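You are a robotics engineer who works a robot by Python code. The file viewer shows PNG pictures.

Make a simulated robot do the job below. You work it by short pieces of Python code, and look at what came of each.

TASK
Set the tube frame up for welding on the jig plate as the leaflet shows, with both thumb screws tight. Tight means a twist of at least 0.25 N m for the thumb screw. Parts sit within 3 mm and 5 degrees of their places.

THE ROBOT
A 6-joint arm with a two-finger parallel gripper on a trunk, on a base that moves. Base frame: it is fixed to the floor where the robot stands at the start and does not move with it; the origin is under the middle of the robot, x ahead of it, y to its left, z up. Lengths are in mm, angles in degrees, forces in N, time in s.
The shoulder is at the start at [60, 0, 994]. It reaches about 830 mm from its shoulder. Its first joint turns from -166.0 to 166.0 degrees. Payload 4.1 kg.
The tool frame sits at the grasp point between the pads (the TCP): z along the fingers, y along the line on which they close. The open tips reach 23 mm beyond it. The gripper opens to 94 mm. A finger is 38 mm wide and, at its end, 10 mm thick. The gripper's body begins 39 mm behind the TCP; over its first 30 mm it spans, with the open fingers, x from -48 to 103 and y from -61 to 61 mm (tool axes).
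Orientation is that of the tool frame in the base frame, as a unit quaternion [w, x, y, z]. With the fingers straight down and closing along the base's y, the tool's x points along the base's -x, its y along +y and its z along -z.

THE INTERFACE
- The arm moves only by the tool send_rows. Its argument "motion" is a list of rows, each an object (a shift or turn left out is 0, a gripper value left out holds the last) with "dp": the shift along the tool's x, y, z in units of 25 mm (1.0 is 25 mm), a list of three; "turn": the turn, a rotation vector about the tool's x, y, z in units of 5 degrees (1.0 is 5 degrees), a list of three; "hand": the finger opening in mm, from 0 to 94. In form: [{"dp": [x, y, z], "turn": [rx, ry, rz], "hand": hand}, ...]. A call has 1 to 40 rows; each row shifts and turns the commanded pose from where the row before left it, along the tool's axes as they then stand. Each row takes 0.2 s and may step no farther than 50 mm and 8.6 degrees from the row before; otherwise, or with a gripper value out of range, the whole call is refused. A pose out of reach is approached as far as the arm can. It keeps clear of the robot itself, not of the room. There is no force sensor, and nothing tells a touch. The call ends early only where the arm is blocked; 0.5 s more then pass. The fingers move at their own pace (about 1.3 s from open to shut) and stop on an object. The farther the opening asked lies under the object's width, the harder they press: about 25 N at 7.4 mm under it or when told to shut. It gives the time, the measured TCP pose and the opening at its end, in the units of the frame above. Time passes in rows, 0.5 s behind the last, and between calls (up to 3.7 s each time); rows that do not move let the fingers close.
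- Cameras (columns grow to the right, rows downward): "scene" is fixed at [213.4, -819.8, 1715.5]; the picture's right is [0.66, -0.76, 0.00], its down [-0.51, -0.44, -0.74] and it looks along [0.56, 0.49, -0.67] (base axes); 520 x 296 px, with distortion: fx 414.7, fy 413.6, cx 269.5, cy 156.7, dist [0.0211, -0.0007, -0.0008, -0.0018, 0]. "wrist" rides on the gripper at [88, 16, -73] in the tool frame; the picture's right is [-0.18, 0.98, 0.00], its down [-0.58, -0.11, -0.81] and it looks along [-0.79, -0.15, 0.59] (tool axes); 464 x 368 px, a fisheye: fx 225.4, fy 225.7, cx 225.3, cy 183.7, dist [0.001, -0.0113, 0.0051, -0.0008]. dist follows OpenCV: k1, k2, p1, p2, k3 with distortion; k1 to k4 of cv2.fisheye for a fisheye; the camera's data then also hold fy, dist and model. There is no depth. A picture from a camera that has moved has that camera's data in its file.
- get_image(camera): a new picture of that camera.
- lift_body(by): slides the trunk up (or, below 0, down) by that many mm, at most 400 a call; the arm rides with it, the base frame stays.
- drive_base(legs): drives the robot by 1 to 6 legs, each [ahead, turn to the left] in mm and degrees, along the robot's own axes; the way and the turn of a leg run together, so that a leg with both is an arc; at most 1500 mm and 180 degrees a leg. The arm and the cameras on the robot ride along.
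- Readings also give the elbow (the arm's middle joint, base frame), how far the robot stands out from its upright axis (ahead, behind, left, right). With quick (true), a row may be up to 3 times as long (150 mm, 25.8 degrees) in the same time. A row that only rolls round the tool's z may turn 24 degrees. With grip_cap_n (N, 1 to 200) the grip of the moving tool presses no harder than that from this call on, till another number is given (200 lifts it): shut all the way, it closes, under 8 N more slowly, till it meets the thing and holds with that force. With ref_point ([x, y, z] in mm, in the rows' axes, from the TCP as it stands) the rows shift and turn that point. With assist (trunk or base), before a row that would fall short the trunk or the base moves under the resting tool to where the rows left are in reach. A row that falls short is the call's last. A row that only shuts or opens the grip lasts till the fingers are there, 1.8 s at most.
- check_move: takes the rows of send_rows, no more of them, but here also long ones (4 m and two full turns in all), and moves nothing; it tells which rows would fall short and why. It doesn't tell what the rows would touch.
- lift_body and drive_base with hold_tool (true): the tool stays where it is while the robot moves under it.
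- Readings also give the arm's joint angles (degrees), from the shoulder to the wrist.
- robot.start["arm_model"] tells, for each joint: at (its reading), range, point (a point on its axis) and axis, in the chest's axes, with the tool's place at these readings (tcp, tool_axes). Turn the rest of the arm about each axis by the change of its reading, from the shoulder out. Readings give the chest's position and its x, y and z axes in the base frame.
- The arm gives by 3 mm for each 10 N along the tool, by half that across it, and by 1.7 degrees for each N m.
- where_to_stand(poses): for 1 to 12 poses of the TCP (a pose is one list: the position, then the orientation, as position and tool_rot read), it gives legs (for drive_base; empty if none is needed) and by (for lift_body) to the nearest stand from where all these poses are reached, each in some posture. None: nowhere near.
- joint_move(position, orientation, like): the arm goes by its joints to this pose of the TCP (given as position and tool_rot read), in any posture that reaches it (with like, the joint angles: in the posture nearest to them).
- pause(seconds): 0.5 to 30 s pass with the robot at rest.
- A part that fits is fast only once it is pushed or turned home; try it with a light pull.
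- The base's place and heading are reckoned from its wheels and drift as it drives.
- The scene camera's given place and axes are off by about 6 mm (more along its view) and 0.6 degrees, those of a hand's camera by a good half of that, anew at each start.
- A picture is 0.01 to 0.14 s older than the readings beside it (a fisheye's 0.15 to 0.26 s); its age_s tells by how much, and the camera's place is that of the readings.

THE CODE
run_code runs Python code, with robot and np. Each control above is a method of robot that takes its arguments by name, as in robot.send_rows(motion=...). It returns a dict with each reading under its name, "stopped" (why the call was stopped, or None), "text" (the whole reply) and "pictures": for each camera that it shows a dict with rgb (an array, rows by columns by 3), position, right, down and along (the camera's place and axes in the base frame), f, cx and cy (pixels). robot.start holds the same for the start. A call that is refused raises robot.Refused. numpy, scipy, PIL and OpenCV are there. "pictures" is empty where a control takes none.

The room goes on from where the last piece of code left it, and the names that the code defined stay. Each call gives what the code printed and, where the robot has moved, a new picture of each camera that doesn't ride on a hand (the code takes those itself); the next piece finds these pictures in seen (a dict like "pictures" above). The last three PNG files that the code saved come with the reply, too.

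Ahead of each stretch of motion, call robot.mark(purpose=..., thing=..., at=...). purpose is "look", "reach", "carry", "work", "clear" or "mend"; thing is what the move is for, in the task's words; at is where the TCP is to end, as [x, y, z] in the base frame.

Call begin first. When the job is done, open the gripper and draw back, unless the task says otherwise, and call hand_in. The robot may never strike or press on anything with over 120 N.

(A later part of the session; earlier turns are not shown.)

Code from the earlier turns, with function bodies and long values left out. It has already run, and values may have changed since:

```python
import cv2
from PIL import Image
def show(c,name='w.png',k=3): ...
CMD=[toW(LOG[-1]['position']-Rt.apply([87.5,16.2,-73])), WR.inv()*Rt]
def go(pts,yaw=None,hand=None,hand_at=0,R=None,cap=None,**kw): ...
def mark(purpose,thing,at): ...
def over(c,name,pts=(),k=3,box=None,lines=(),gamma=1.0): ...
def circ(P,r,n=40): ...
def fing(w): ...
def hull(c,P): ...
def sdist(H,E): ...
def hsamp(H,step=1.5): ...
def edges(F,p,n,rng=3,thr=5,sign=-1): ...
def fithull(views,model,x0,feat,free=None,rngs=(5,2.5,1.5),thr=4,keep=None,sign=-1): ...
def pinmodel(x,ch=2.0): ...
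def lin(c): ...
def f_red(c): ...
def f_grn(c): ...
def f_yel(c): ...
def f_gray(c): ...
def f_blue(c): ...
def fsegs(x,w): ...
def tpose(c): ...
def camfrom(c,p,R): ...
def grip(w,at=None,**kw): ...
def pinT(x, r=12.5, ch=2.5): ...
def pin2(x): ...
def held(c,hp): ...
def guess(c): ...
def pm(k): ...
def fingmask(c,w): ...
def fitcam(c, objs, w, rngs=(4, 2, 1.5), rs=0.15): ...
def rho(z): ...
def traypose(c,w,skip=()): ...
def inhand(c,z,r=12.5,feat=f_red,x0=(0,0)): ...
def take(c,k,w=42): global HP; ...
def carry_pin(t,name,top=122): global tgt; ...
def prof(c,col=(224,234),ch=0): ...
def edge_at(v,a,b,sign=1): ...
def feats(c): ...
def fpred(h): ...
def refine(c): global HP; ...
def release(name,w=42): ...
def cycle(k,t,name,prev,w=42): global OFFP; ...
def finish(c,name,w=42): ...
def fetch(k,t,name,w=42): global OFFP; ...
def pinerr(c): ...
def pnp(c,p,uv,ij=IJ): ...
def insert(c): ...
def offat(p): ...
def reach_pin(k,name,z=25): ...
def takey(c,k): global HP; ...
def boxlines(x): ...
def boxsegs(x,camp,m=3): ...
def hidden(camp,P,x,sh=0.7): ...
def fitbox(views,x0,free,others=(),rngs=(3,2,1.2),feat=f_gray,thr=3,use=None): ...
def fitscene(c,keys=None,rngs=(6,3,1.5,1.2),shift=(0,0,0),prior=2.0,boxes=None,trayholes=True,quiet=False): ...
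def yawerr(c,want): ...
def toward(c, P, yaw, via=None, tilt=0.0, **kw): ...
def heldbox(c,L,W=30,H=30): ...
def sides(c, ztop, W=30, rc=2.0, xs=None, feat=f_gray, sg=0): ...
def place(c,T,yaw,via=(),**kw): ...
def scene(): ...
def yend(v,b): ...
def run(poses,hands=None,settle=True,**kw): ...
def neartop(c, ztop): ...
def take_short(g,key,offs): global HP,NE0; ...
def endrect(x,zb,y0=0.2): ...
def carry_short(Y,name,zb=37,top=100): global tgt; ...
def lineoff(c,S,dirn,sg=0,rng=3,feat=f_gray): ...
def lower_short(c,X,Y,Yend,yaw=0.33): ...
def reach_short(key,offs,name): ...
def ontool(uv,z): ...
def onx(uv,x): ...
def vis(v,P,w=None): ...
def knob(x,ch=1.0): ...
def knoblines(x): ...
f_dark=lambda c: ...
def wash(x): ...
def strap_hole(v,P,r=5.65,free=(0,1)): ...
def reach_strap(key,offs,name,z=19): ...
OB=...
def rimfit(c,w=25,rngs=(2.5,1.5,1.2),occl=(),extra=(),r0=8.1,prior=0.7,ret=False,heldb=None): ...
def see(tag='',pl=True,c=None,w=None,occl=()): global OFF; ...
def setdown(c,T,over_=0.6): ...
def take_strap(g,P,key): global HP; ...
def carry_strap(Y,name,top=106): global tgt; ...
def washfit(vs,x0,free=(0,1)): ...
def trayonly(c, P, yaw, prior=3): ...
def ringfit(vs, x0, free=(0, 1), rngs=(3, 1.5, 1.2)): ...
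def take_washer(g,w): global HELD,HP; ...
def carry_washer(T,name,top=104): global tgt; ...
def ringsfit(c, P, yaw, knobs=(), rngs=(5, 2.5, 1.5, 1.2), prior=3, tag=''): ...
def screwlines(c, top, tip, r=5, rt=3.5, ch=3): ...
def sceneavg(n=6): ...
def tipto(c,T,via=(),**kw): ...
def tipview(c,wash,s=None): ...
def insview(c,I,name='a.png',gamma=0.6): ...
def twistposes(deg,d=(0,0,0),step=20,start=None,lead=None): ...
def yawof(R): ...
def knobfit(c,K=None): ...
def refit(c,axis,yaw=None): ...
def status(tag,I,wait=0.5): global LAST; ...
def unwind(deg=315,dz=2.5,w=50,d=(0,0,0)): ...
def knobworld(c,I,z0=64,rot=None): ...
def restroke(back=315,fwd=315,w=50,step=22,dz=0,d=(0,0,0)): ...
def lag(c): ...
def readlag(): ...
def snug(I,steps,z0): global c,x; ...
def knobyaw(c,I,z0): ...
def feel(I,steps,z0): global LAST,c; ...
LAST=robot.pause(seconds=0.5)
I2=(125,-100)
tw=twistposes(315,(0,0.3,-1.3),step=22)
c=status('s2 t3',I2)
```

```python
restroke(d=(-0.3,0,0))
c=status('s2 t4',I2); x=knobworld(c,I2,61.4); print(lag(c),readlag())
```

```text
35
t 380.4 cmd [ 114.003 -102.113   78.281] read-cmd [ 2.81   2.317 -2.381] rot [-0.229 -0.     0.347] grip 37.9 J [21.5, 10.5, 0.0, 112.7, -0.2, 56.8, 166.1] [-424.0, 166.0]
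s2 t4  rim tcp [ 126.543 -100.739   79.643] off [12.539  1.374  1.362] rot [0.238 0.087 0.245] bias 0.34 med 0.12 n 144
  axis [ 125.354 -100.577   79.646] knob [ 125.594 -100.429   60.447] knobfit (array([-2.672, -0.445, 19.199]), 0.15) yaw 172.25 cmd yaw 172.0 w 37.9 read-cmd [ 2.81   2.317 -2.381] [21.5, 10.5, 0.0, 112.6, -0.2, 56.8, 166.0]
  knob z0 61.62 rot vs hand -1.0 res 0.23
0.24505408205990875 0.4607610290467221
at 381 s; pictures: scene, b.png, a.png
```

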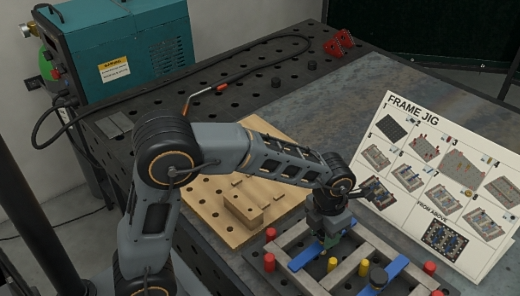

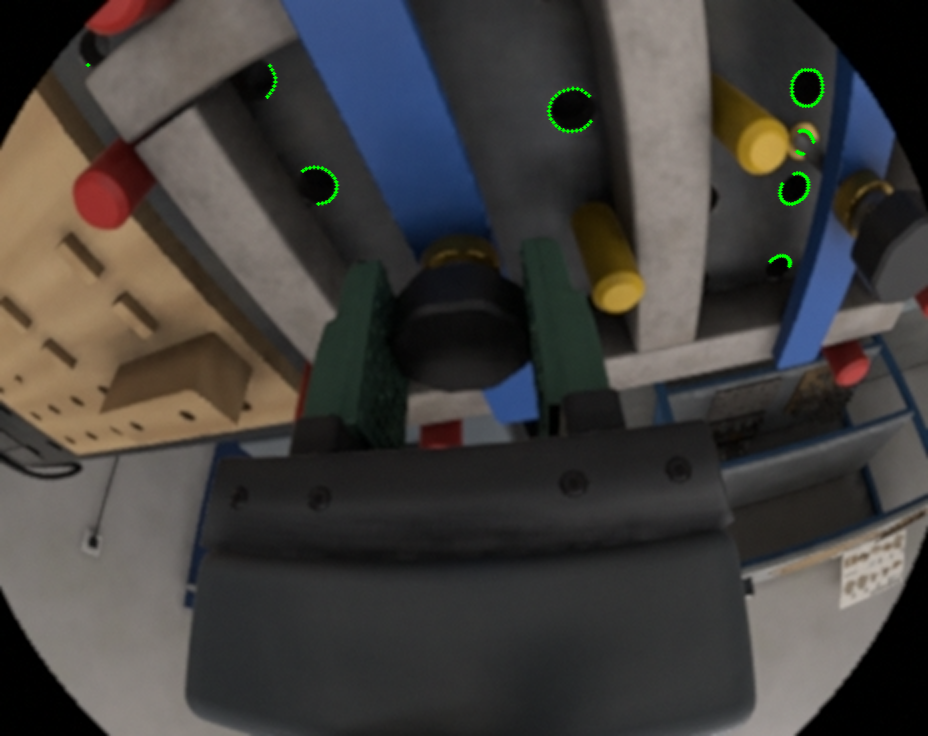

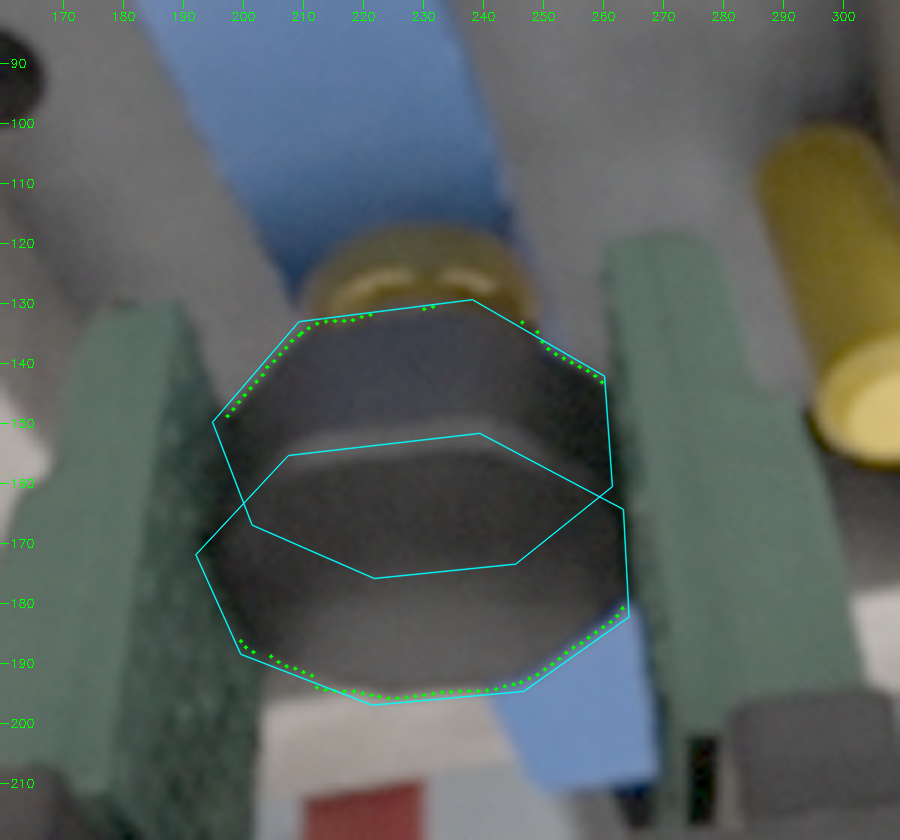

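```python
restroke(back=270,fwd=175,step=18)
c=status('s2 t5',I2); print('lag',round(lag(c),2),round(readlag(),2),knobyaw(c,I2,60.6),LAST['grip_width'])
```

```text
29
t 388.2 cmd [ 114.003 -102.113   77.552] read-cmd [ 2.739  2.812 -1.452] rot [ 0.085 -0.077  0.627] grip 37.9 J [21.6, 10.6, 0.0, 112.7, 0.1, 56.6, 70.7] [-424.0, 166.0]
s2 t5  rim tcp [125.224 -97.768  78.195] off [11.22   4.344  0.642] rot [ 0.003 -0.006  0.47 ] bias 0.45 med 0.09 n 143
  axis [125.171 -98.967  78.195] knob [125.081 -98.704  58.996] knobfit (array([-3.628, -0.318, 19.199]), 0.23) yaw -92.53 cmd yaw -93.0 w 37.9 read-cmd [ 2.739  2.812 -1.452] [21.6, 10.6, 0.0, 112.7, 0.1, 56.6, 70.8]
lag 0.47 0.54 (np.float64(39.9), np.float64(60.39), 0.15) 37.9
at 389 s; pictures: scene, b.png, a.png
```

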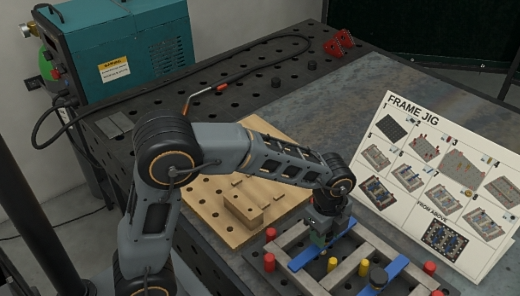

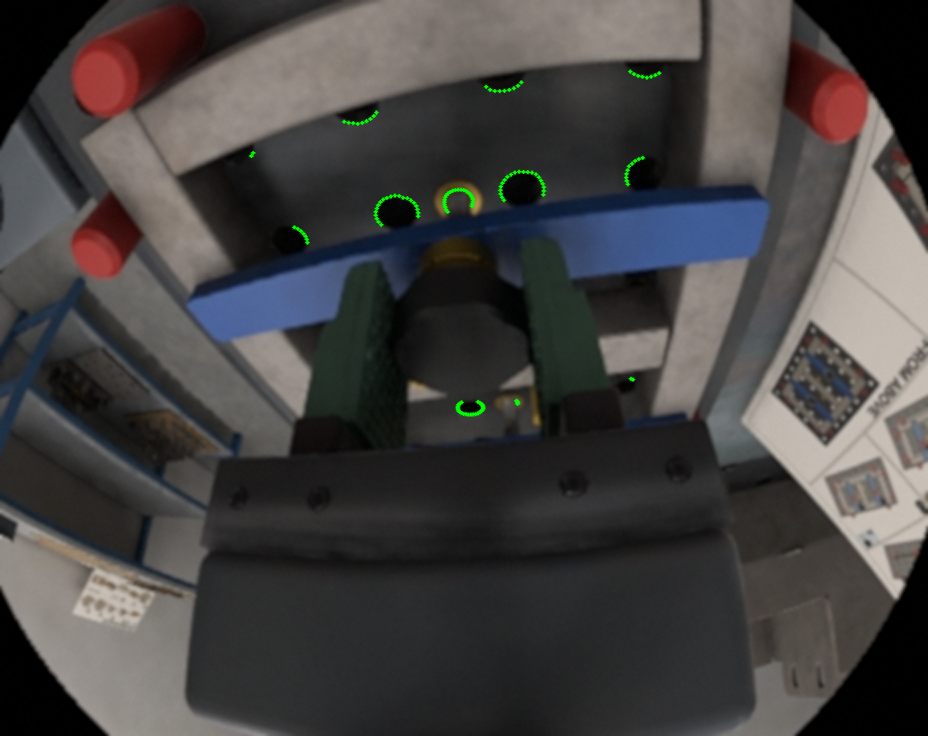

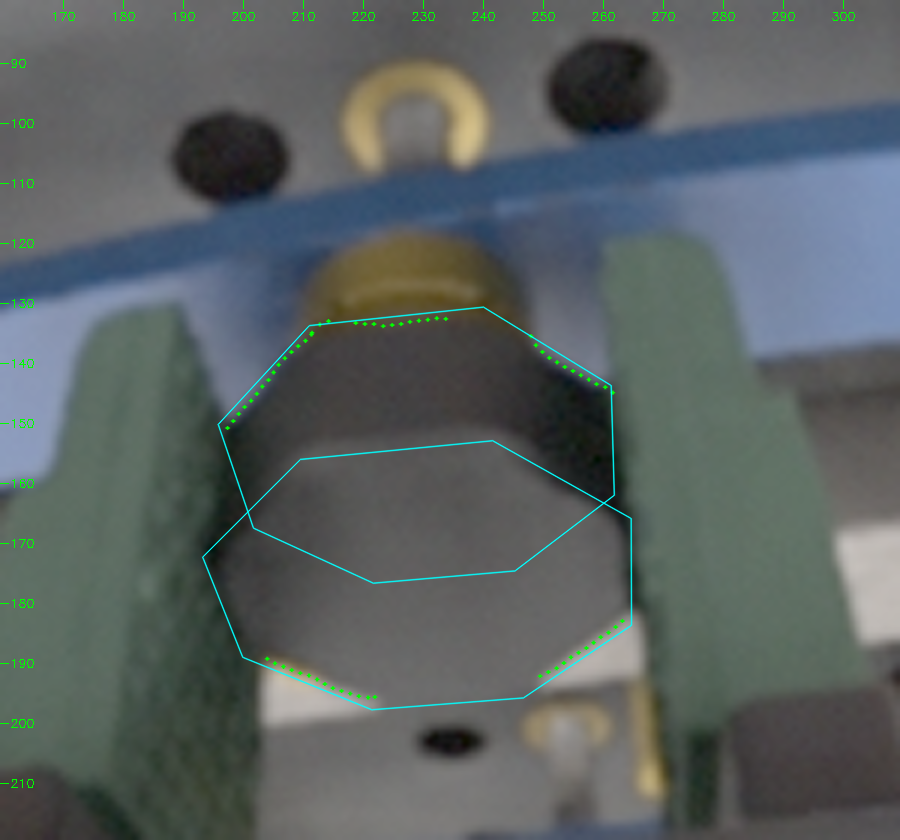

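```python
for a in (20,15,12,10):
    run(twistposes(a,(0,0,0),step=7),quiet=True); r0=readlag(); LAST=robot.pause(seconds=0.5)
    c=see('feel'); print('  == cmd',round(yawof(CMD[1]),1),'lag',round(lag(c),2),'read lag',round(r0,2),round(readlag(),2),'w',LAST['grip_width'],'knob',knobyaw(c,I2,60.3),LAST['joint angles'])
    if lag(c)>1.0 or LAST['grip_width']>38.25: break
```

```text
feel  rim tcp [125.67  -98.281  78.057] off [11.666  3.831  0.505] rot [ 0.03  -0.076  1.191] bias 0.49 med 0.14 n 194
  == cmd -113.0 lag 1.19 read lag 1.35 1.09 w 37.6 knob (np.float64(23.2), np.float64(60.45), 0.18) [21.6, 10.6, 0.0, 112.7, 0.1, 56.6, 90.1]
at 391 s; pictures: scene, a.png
```

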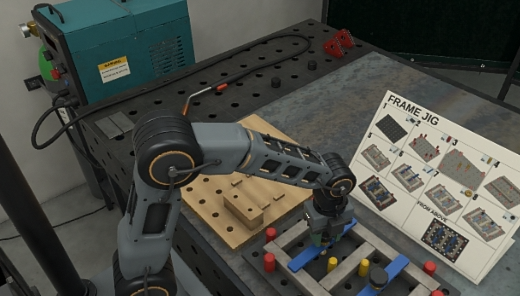

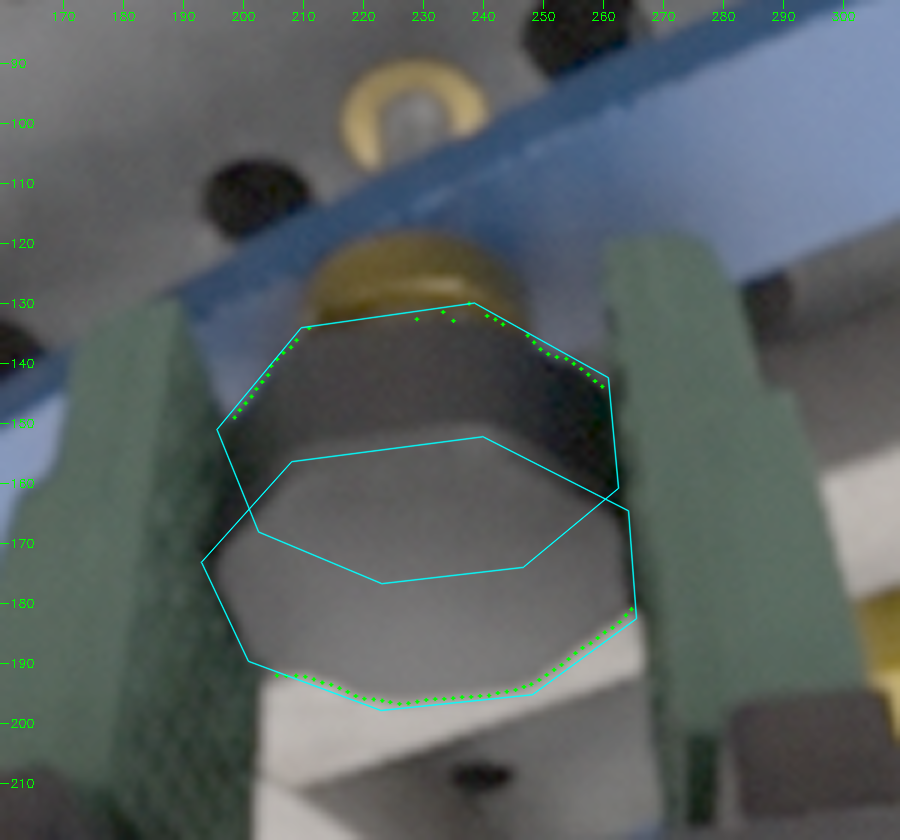

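```python
feel(I2,[9],60.3)
```

```text
feel  rim tcp [125.862 -98.628  77.989] off [11.859  3.485  0.436] rot [-0.027  0.047  1.234] bias 0.39 med 0.12 n 218
  == cmd -122.0 lag 1.23 read lag 1.27 1.17 w 37.6 knob (np.float64(13.6), np.float64(60.38), 0.16) [21.5, 10.6, 0.0, 112.7, -0.1, 56.7, 99.2]
at 393 s; pictures: scene, a.png
```

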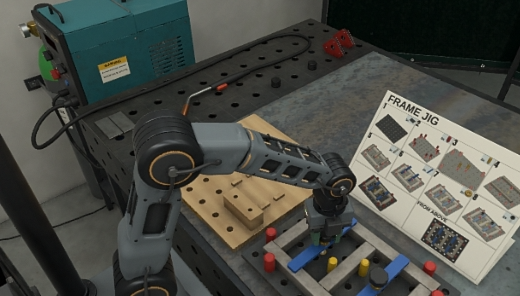

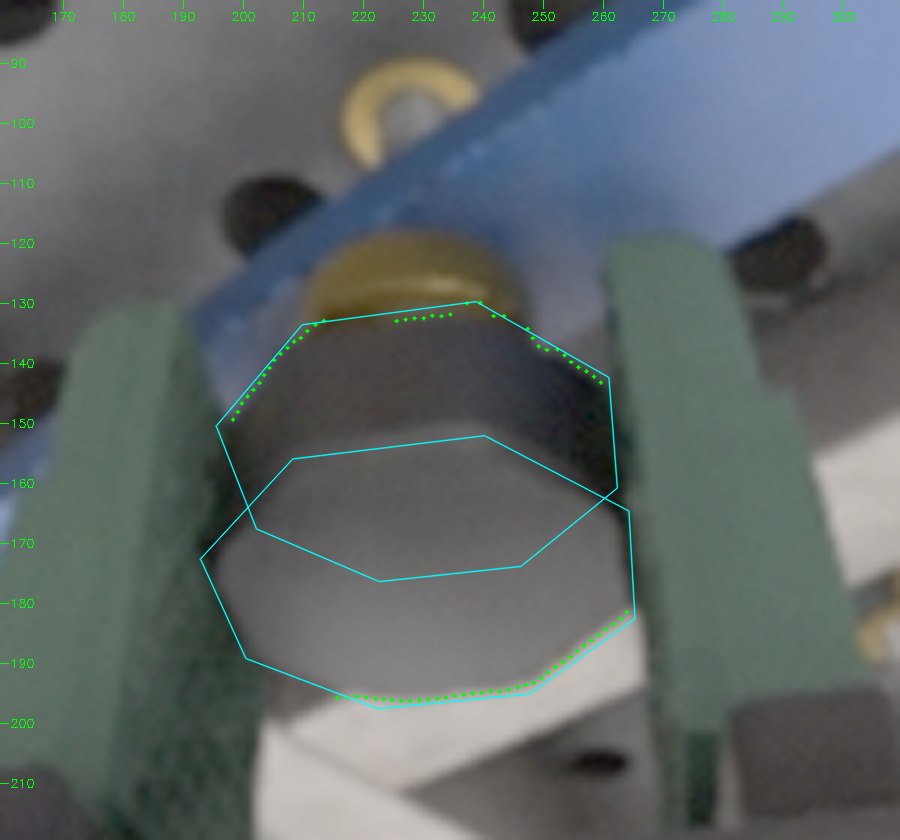

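```python
def straprect(Y,X=125,z=40.5): 
    P=np.array([[X-107,Y-13,z],[X+107,Y-13,z],[X+107,Y+13,z],[X-107,Y+13,z],[X-107,Y-13,z]]); return np.concatenate([np.linspace(a,b,20) for a,b in zip(P[:-1],P[1:])])
over(c,'b.png',k=2,lines=[straprect(-100),straprect(-250)],gamma=0.8)
```

```text
at 393 s; pictures: b.png
```

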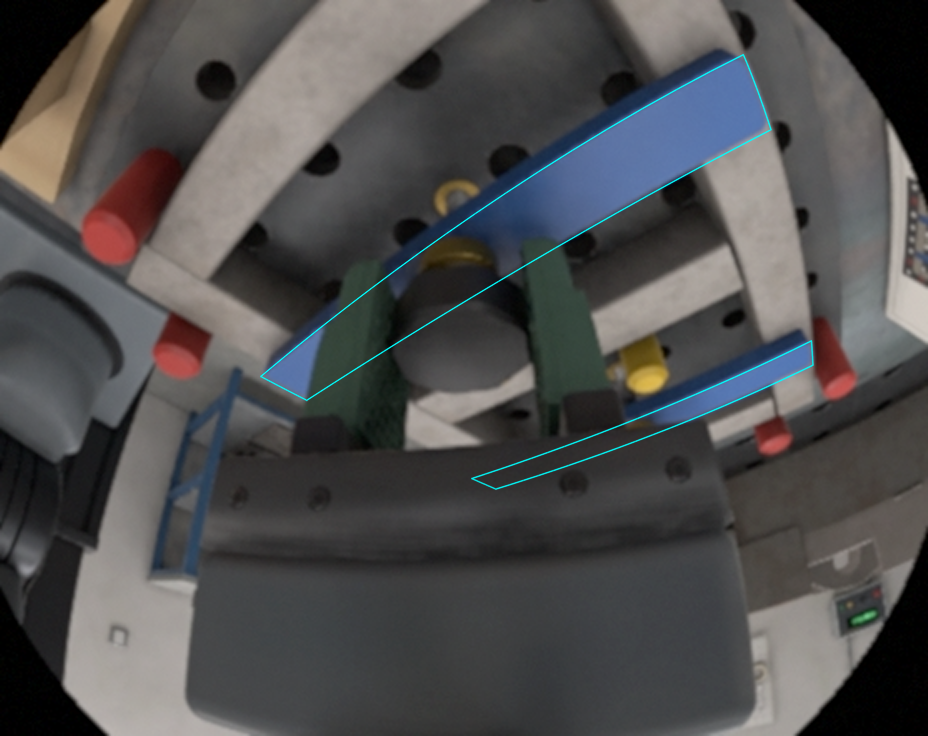

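```python
for a in (10,10,10,10):
    feel(I2,[a],60.3)
    if LAST['grip_width']>38.1: break
```

```text
feel  rim tcp [126.338 -98.593  78.247] off [12.334  3.52   0.694] rot [0.004 0.124 1.514] bias 0.37 med 0.16 n 233
  == cmd -132.0 lag 1.51 read lag 1.67 1.56 w 38.1 knob (np.float64(10.2), np.float64(60.35), 0.25) [21.5, 10.7, 0.0, 112.6, -0.1, 56.8, 109.0]
feel  rim tcp [126.038 -99.279  78.49 ] off [12.035  2.834  0.937] rot [-0.027  0.221  1.269] bias 0.35 med 0.11 n 266
  == cmd -142.0 lag 1.27 read lag 1.41 1.19 w 38.6 knob (np.float64(11.0), np.float64(60.66), 0.45) [21.6, 10.7, 0.0, 112.5, -0.1, 56.9, 119.2]
at 397 s; pictures: scene, a.png
```

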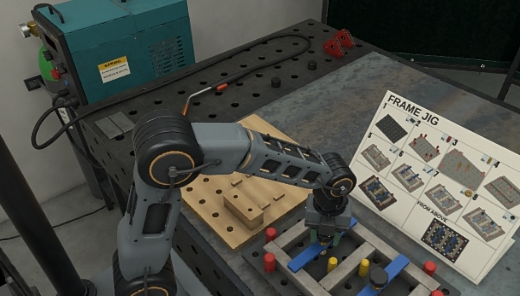

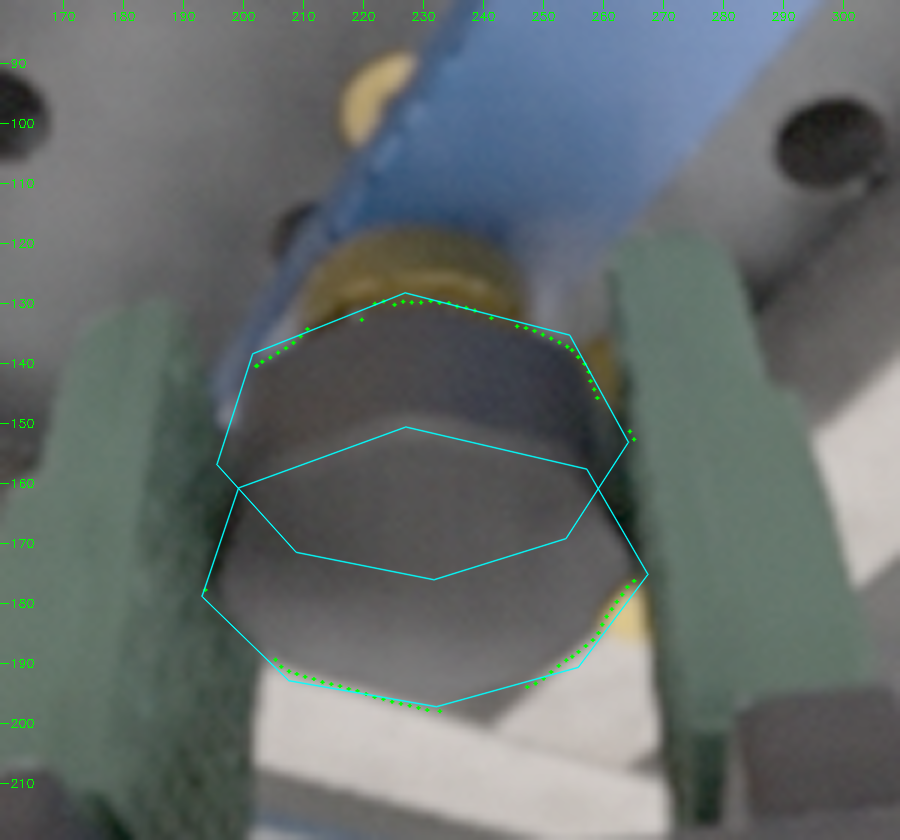

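```python
release('second thumb screw',60); LAST=robot.pause(seconds=0.5)
c=see('s2 free'); print('free lag',round(lag(c),2),round(readlag(),2),LAST['grip_width'],knobyaw(c,I2,60.3)); HELD=None
OB.append(np.array([125,-100,0,38,38,58,77.]))
mark('clear','second thumb screw',(125,-20,240))
a=CMD[0].copy(); a[2]=170
go([a,np.array([114,-20,238.])],yaw=-90,hand=90,hand_at=0.4,vmax=30,acc=9,vend=8,rnd=35,tspan=(0.25,1))
LAST=robot.pause(seconds=0.5)
c=see('final'); FV=c
show(c,'a.png',3); s=sceneavg(); over(s,'b.png',k=5,box=(250,180,470,296))
```

```text
s2 free  rim tcp [126.323 -99.535  78.5  ] off [12.319  2.578  0.948] rot [-0.052  0.245  0.647] bias 0.35 med 0.11 n 216
free lag 0.65 0.69 59.8 (np.float64(10.4), np.float64(60.71), 0.45)
t 401.2 cmd [114. -20. 238.] read-cmd [ 2.094  2.017 -1.299] rot [ 0.011 -0.162  0.547] grip 89.7 J [9.7, -0.6, 0.0, 97.7, 0.1, 82.7, 79.5] [-424.0, 166.0]
final  rim tcp [125.613 -16.241 238.886] off [11.613  3.759  0.886] rot [ 0.049 -0.009  0.459] bias 0.14 med 0.08 n 345
at 402 s; pictures: scene, a.png, b.png
```

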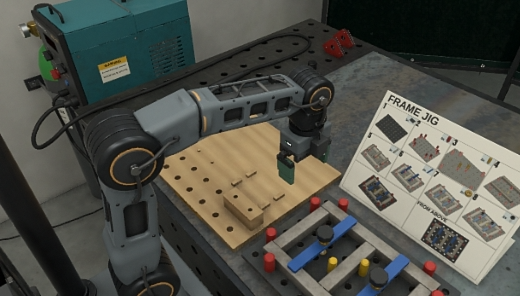

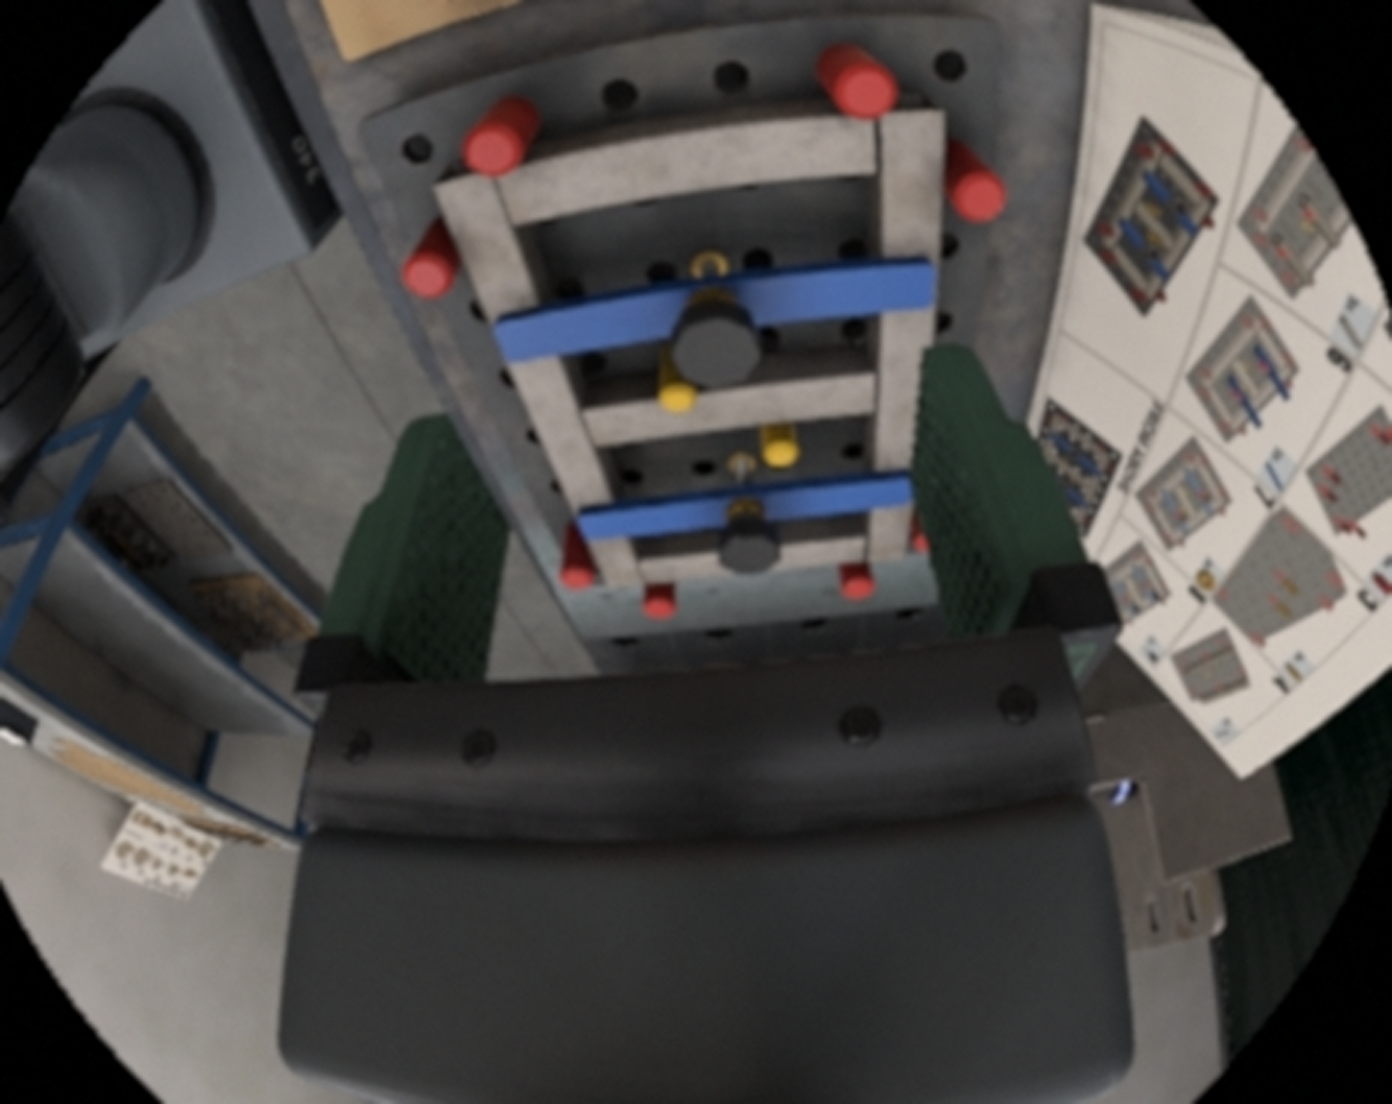

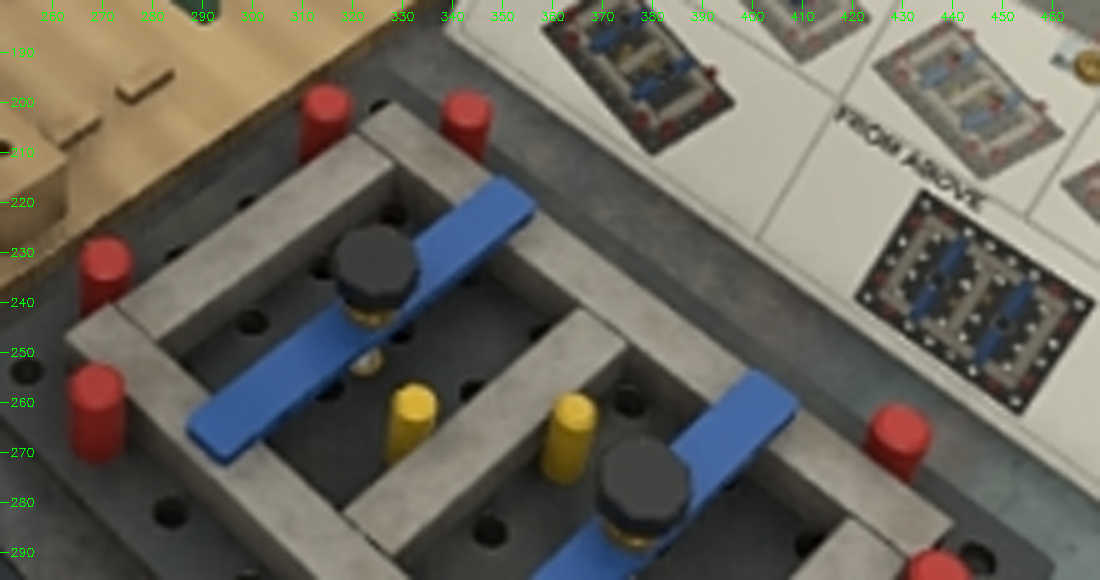

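```python
def rect(X,Y,lx,ly,z):
    P=np.array([[X-lx/2,Y-ly/2,z],[X+lx/2,Y-ly/2,z],[X+lx/2,Y+ly/2,z],[X-lx/2,Y+ly/2,z],[X-lx/2,Y-ly/2,z]]); return np.concatenate([np.linspace(a,b,20) for a,b in zip(P[:-1],P[1:])])
print([np.round(b,1) for b in OB])
Lg=[b for b in OB if max(b[3],b[4])>300]; LL=max(Lg[0][3],Lg[0][4]) if Lg else 324
L=[rect(27.5,-175,30,LL,30),rect(222.5,-175,30,LL,30)]+[rect(125,y,164,30,30) for y in(-27.8,-175,-322.2)]+[straprect(-100),straprect(-250)]
L+=[circ((x,y,45),12.5) for x,y in((0,-50),(0,-300),(50,0),(200,0),(50,-350),(200,-350),(250,-50),(250,-300))]+[circ((x,y,45),9.5) for x,y in((100,-150),(150,-200))]+[circ((125,y,76.6),19) for y in(-100,-250)]
over(FV,'a.png',k=5,box=(115,0,345,215),lines=L,gamma=0.8); over(s,'b.png',k=5,box=(250,180,470,296),lines=L)
for I in((125,-100),(125,-250)):
    x,e,Es=fithull([FV,s],lambda x:knob([x[0],x[1],18.6,x[3],x[2],x[2]+16.3]),[I[0],I[1],60.4,10 if I[1]>-200 else 41],f_dark,free=[0,1,2],rngs=(2,1.5)); print(x,e)
Image.fromarray(cv2.resize(np.vstack([robot.start['pictures']['scene']['rgb'],s['rgb']]),None,fx=2,fy=2,interpolation=cv2.INTER_CUBIC)).save('c.png')
```

```text
[array([  0., -50.,   0.,  24.,  24.,   0.,  45.]), array([   0., -300.,    0.,   24.,   24.,    0.,   45.]), array([  50., -350.,    0.,   24.,   24.,    0.,   45.]), array([ 200., -350.,    0.,   24.,   24.,    0.,   45.]), array([ 250., -300.,    0.,   24.,   24.,    0.,   45.]), array([250., -50.,   0.,  24.,  24.,   0.,  45.]), array([200.,   0.,   0.,  24.,  24.,   0.,  45.]), array([50.,  0.,  0., 24., 24.,  0., 45.]), array([ 100., -150.,    0.,   18.,   18.,    0.,   45.]), array([ 150., -200.,    0.,   18.,   18.,    0.,   45.]), array([  27.5, -175.4,    0. ,  325. ,   30. ,    0. ,   30. ]), array([ 222.6, -174.7,    0. ,  325.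 ,   30. ,    0. ,   30. ]), array([ 125.2, -321.5,   90. ,  163. ,   30. ,    0. ,   30. ]), array([124.9, -28.1,  90. , 163. ,  30. ,   0. ,  30. ]), array([ 125.3, -174.8,   90. ,  163. ,   30. ,    0. ,   30. ]), array([ 124.6, -250.3,   90. ,  214. ,   26. ,   30. ,   40. ]), array([124.4, -99.1,  90. , 214. ,  26. ,  30. ,  40. ]), array([ 125., -250.,    0.,   38.,   38.,   58.,   77.]), array([ 125., -100.,    0.,   38.,   38.,   58.,   77.])]
[ 124.825 -100.104   61.657   10.   ] 0.39643316209473123
[ 125.14  -249.314   60.158   41.   ] 0.2456028016013958
at 402 s; pictures: a.png, b.png, c.png
```

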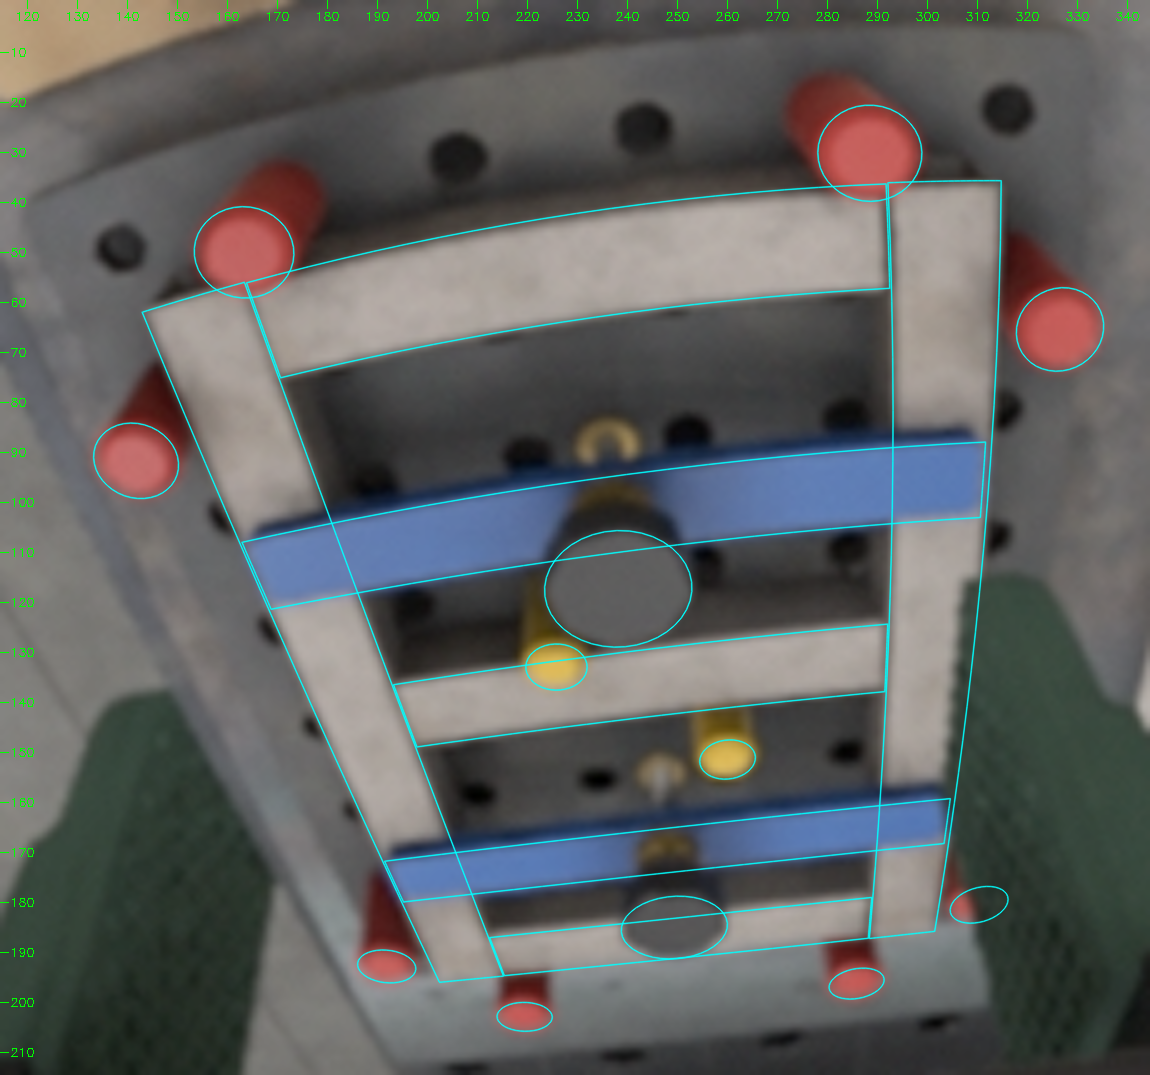

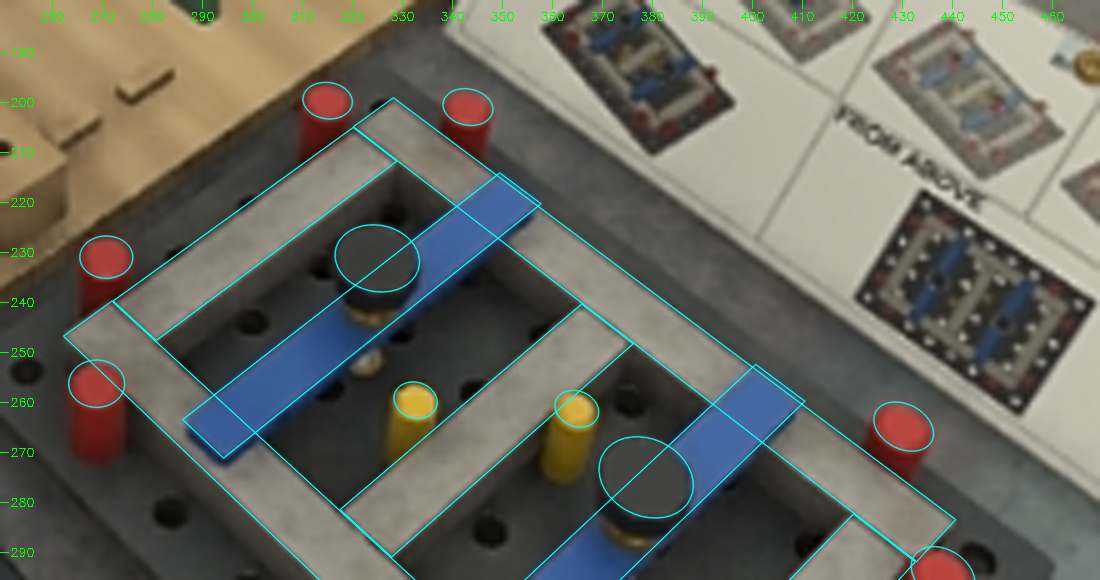

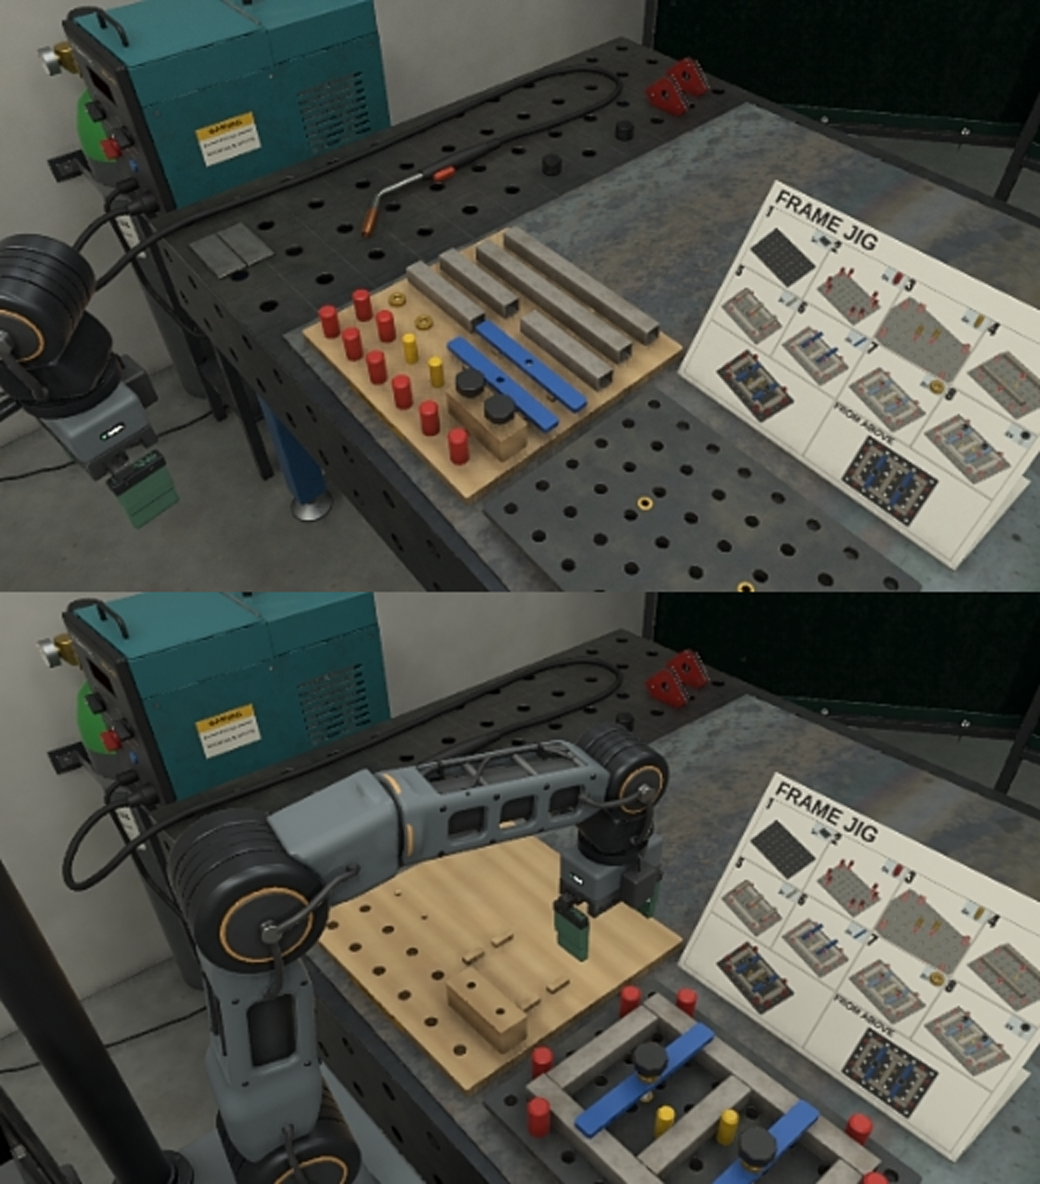

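Request:
hand_in()

```text
Handed in.
```

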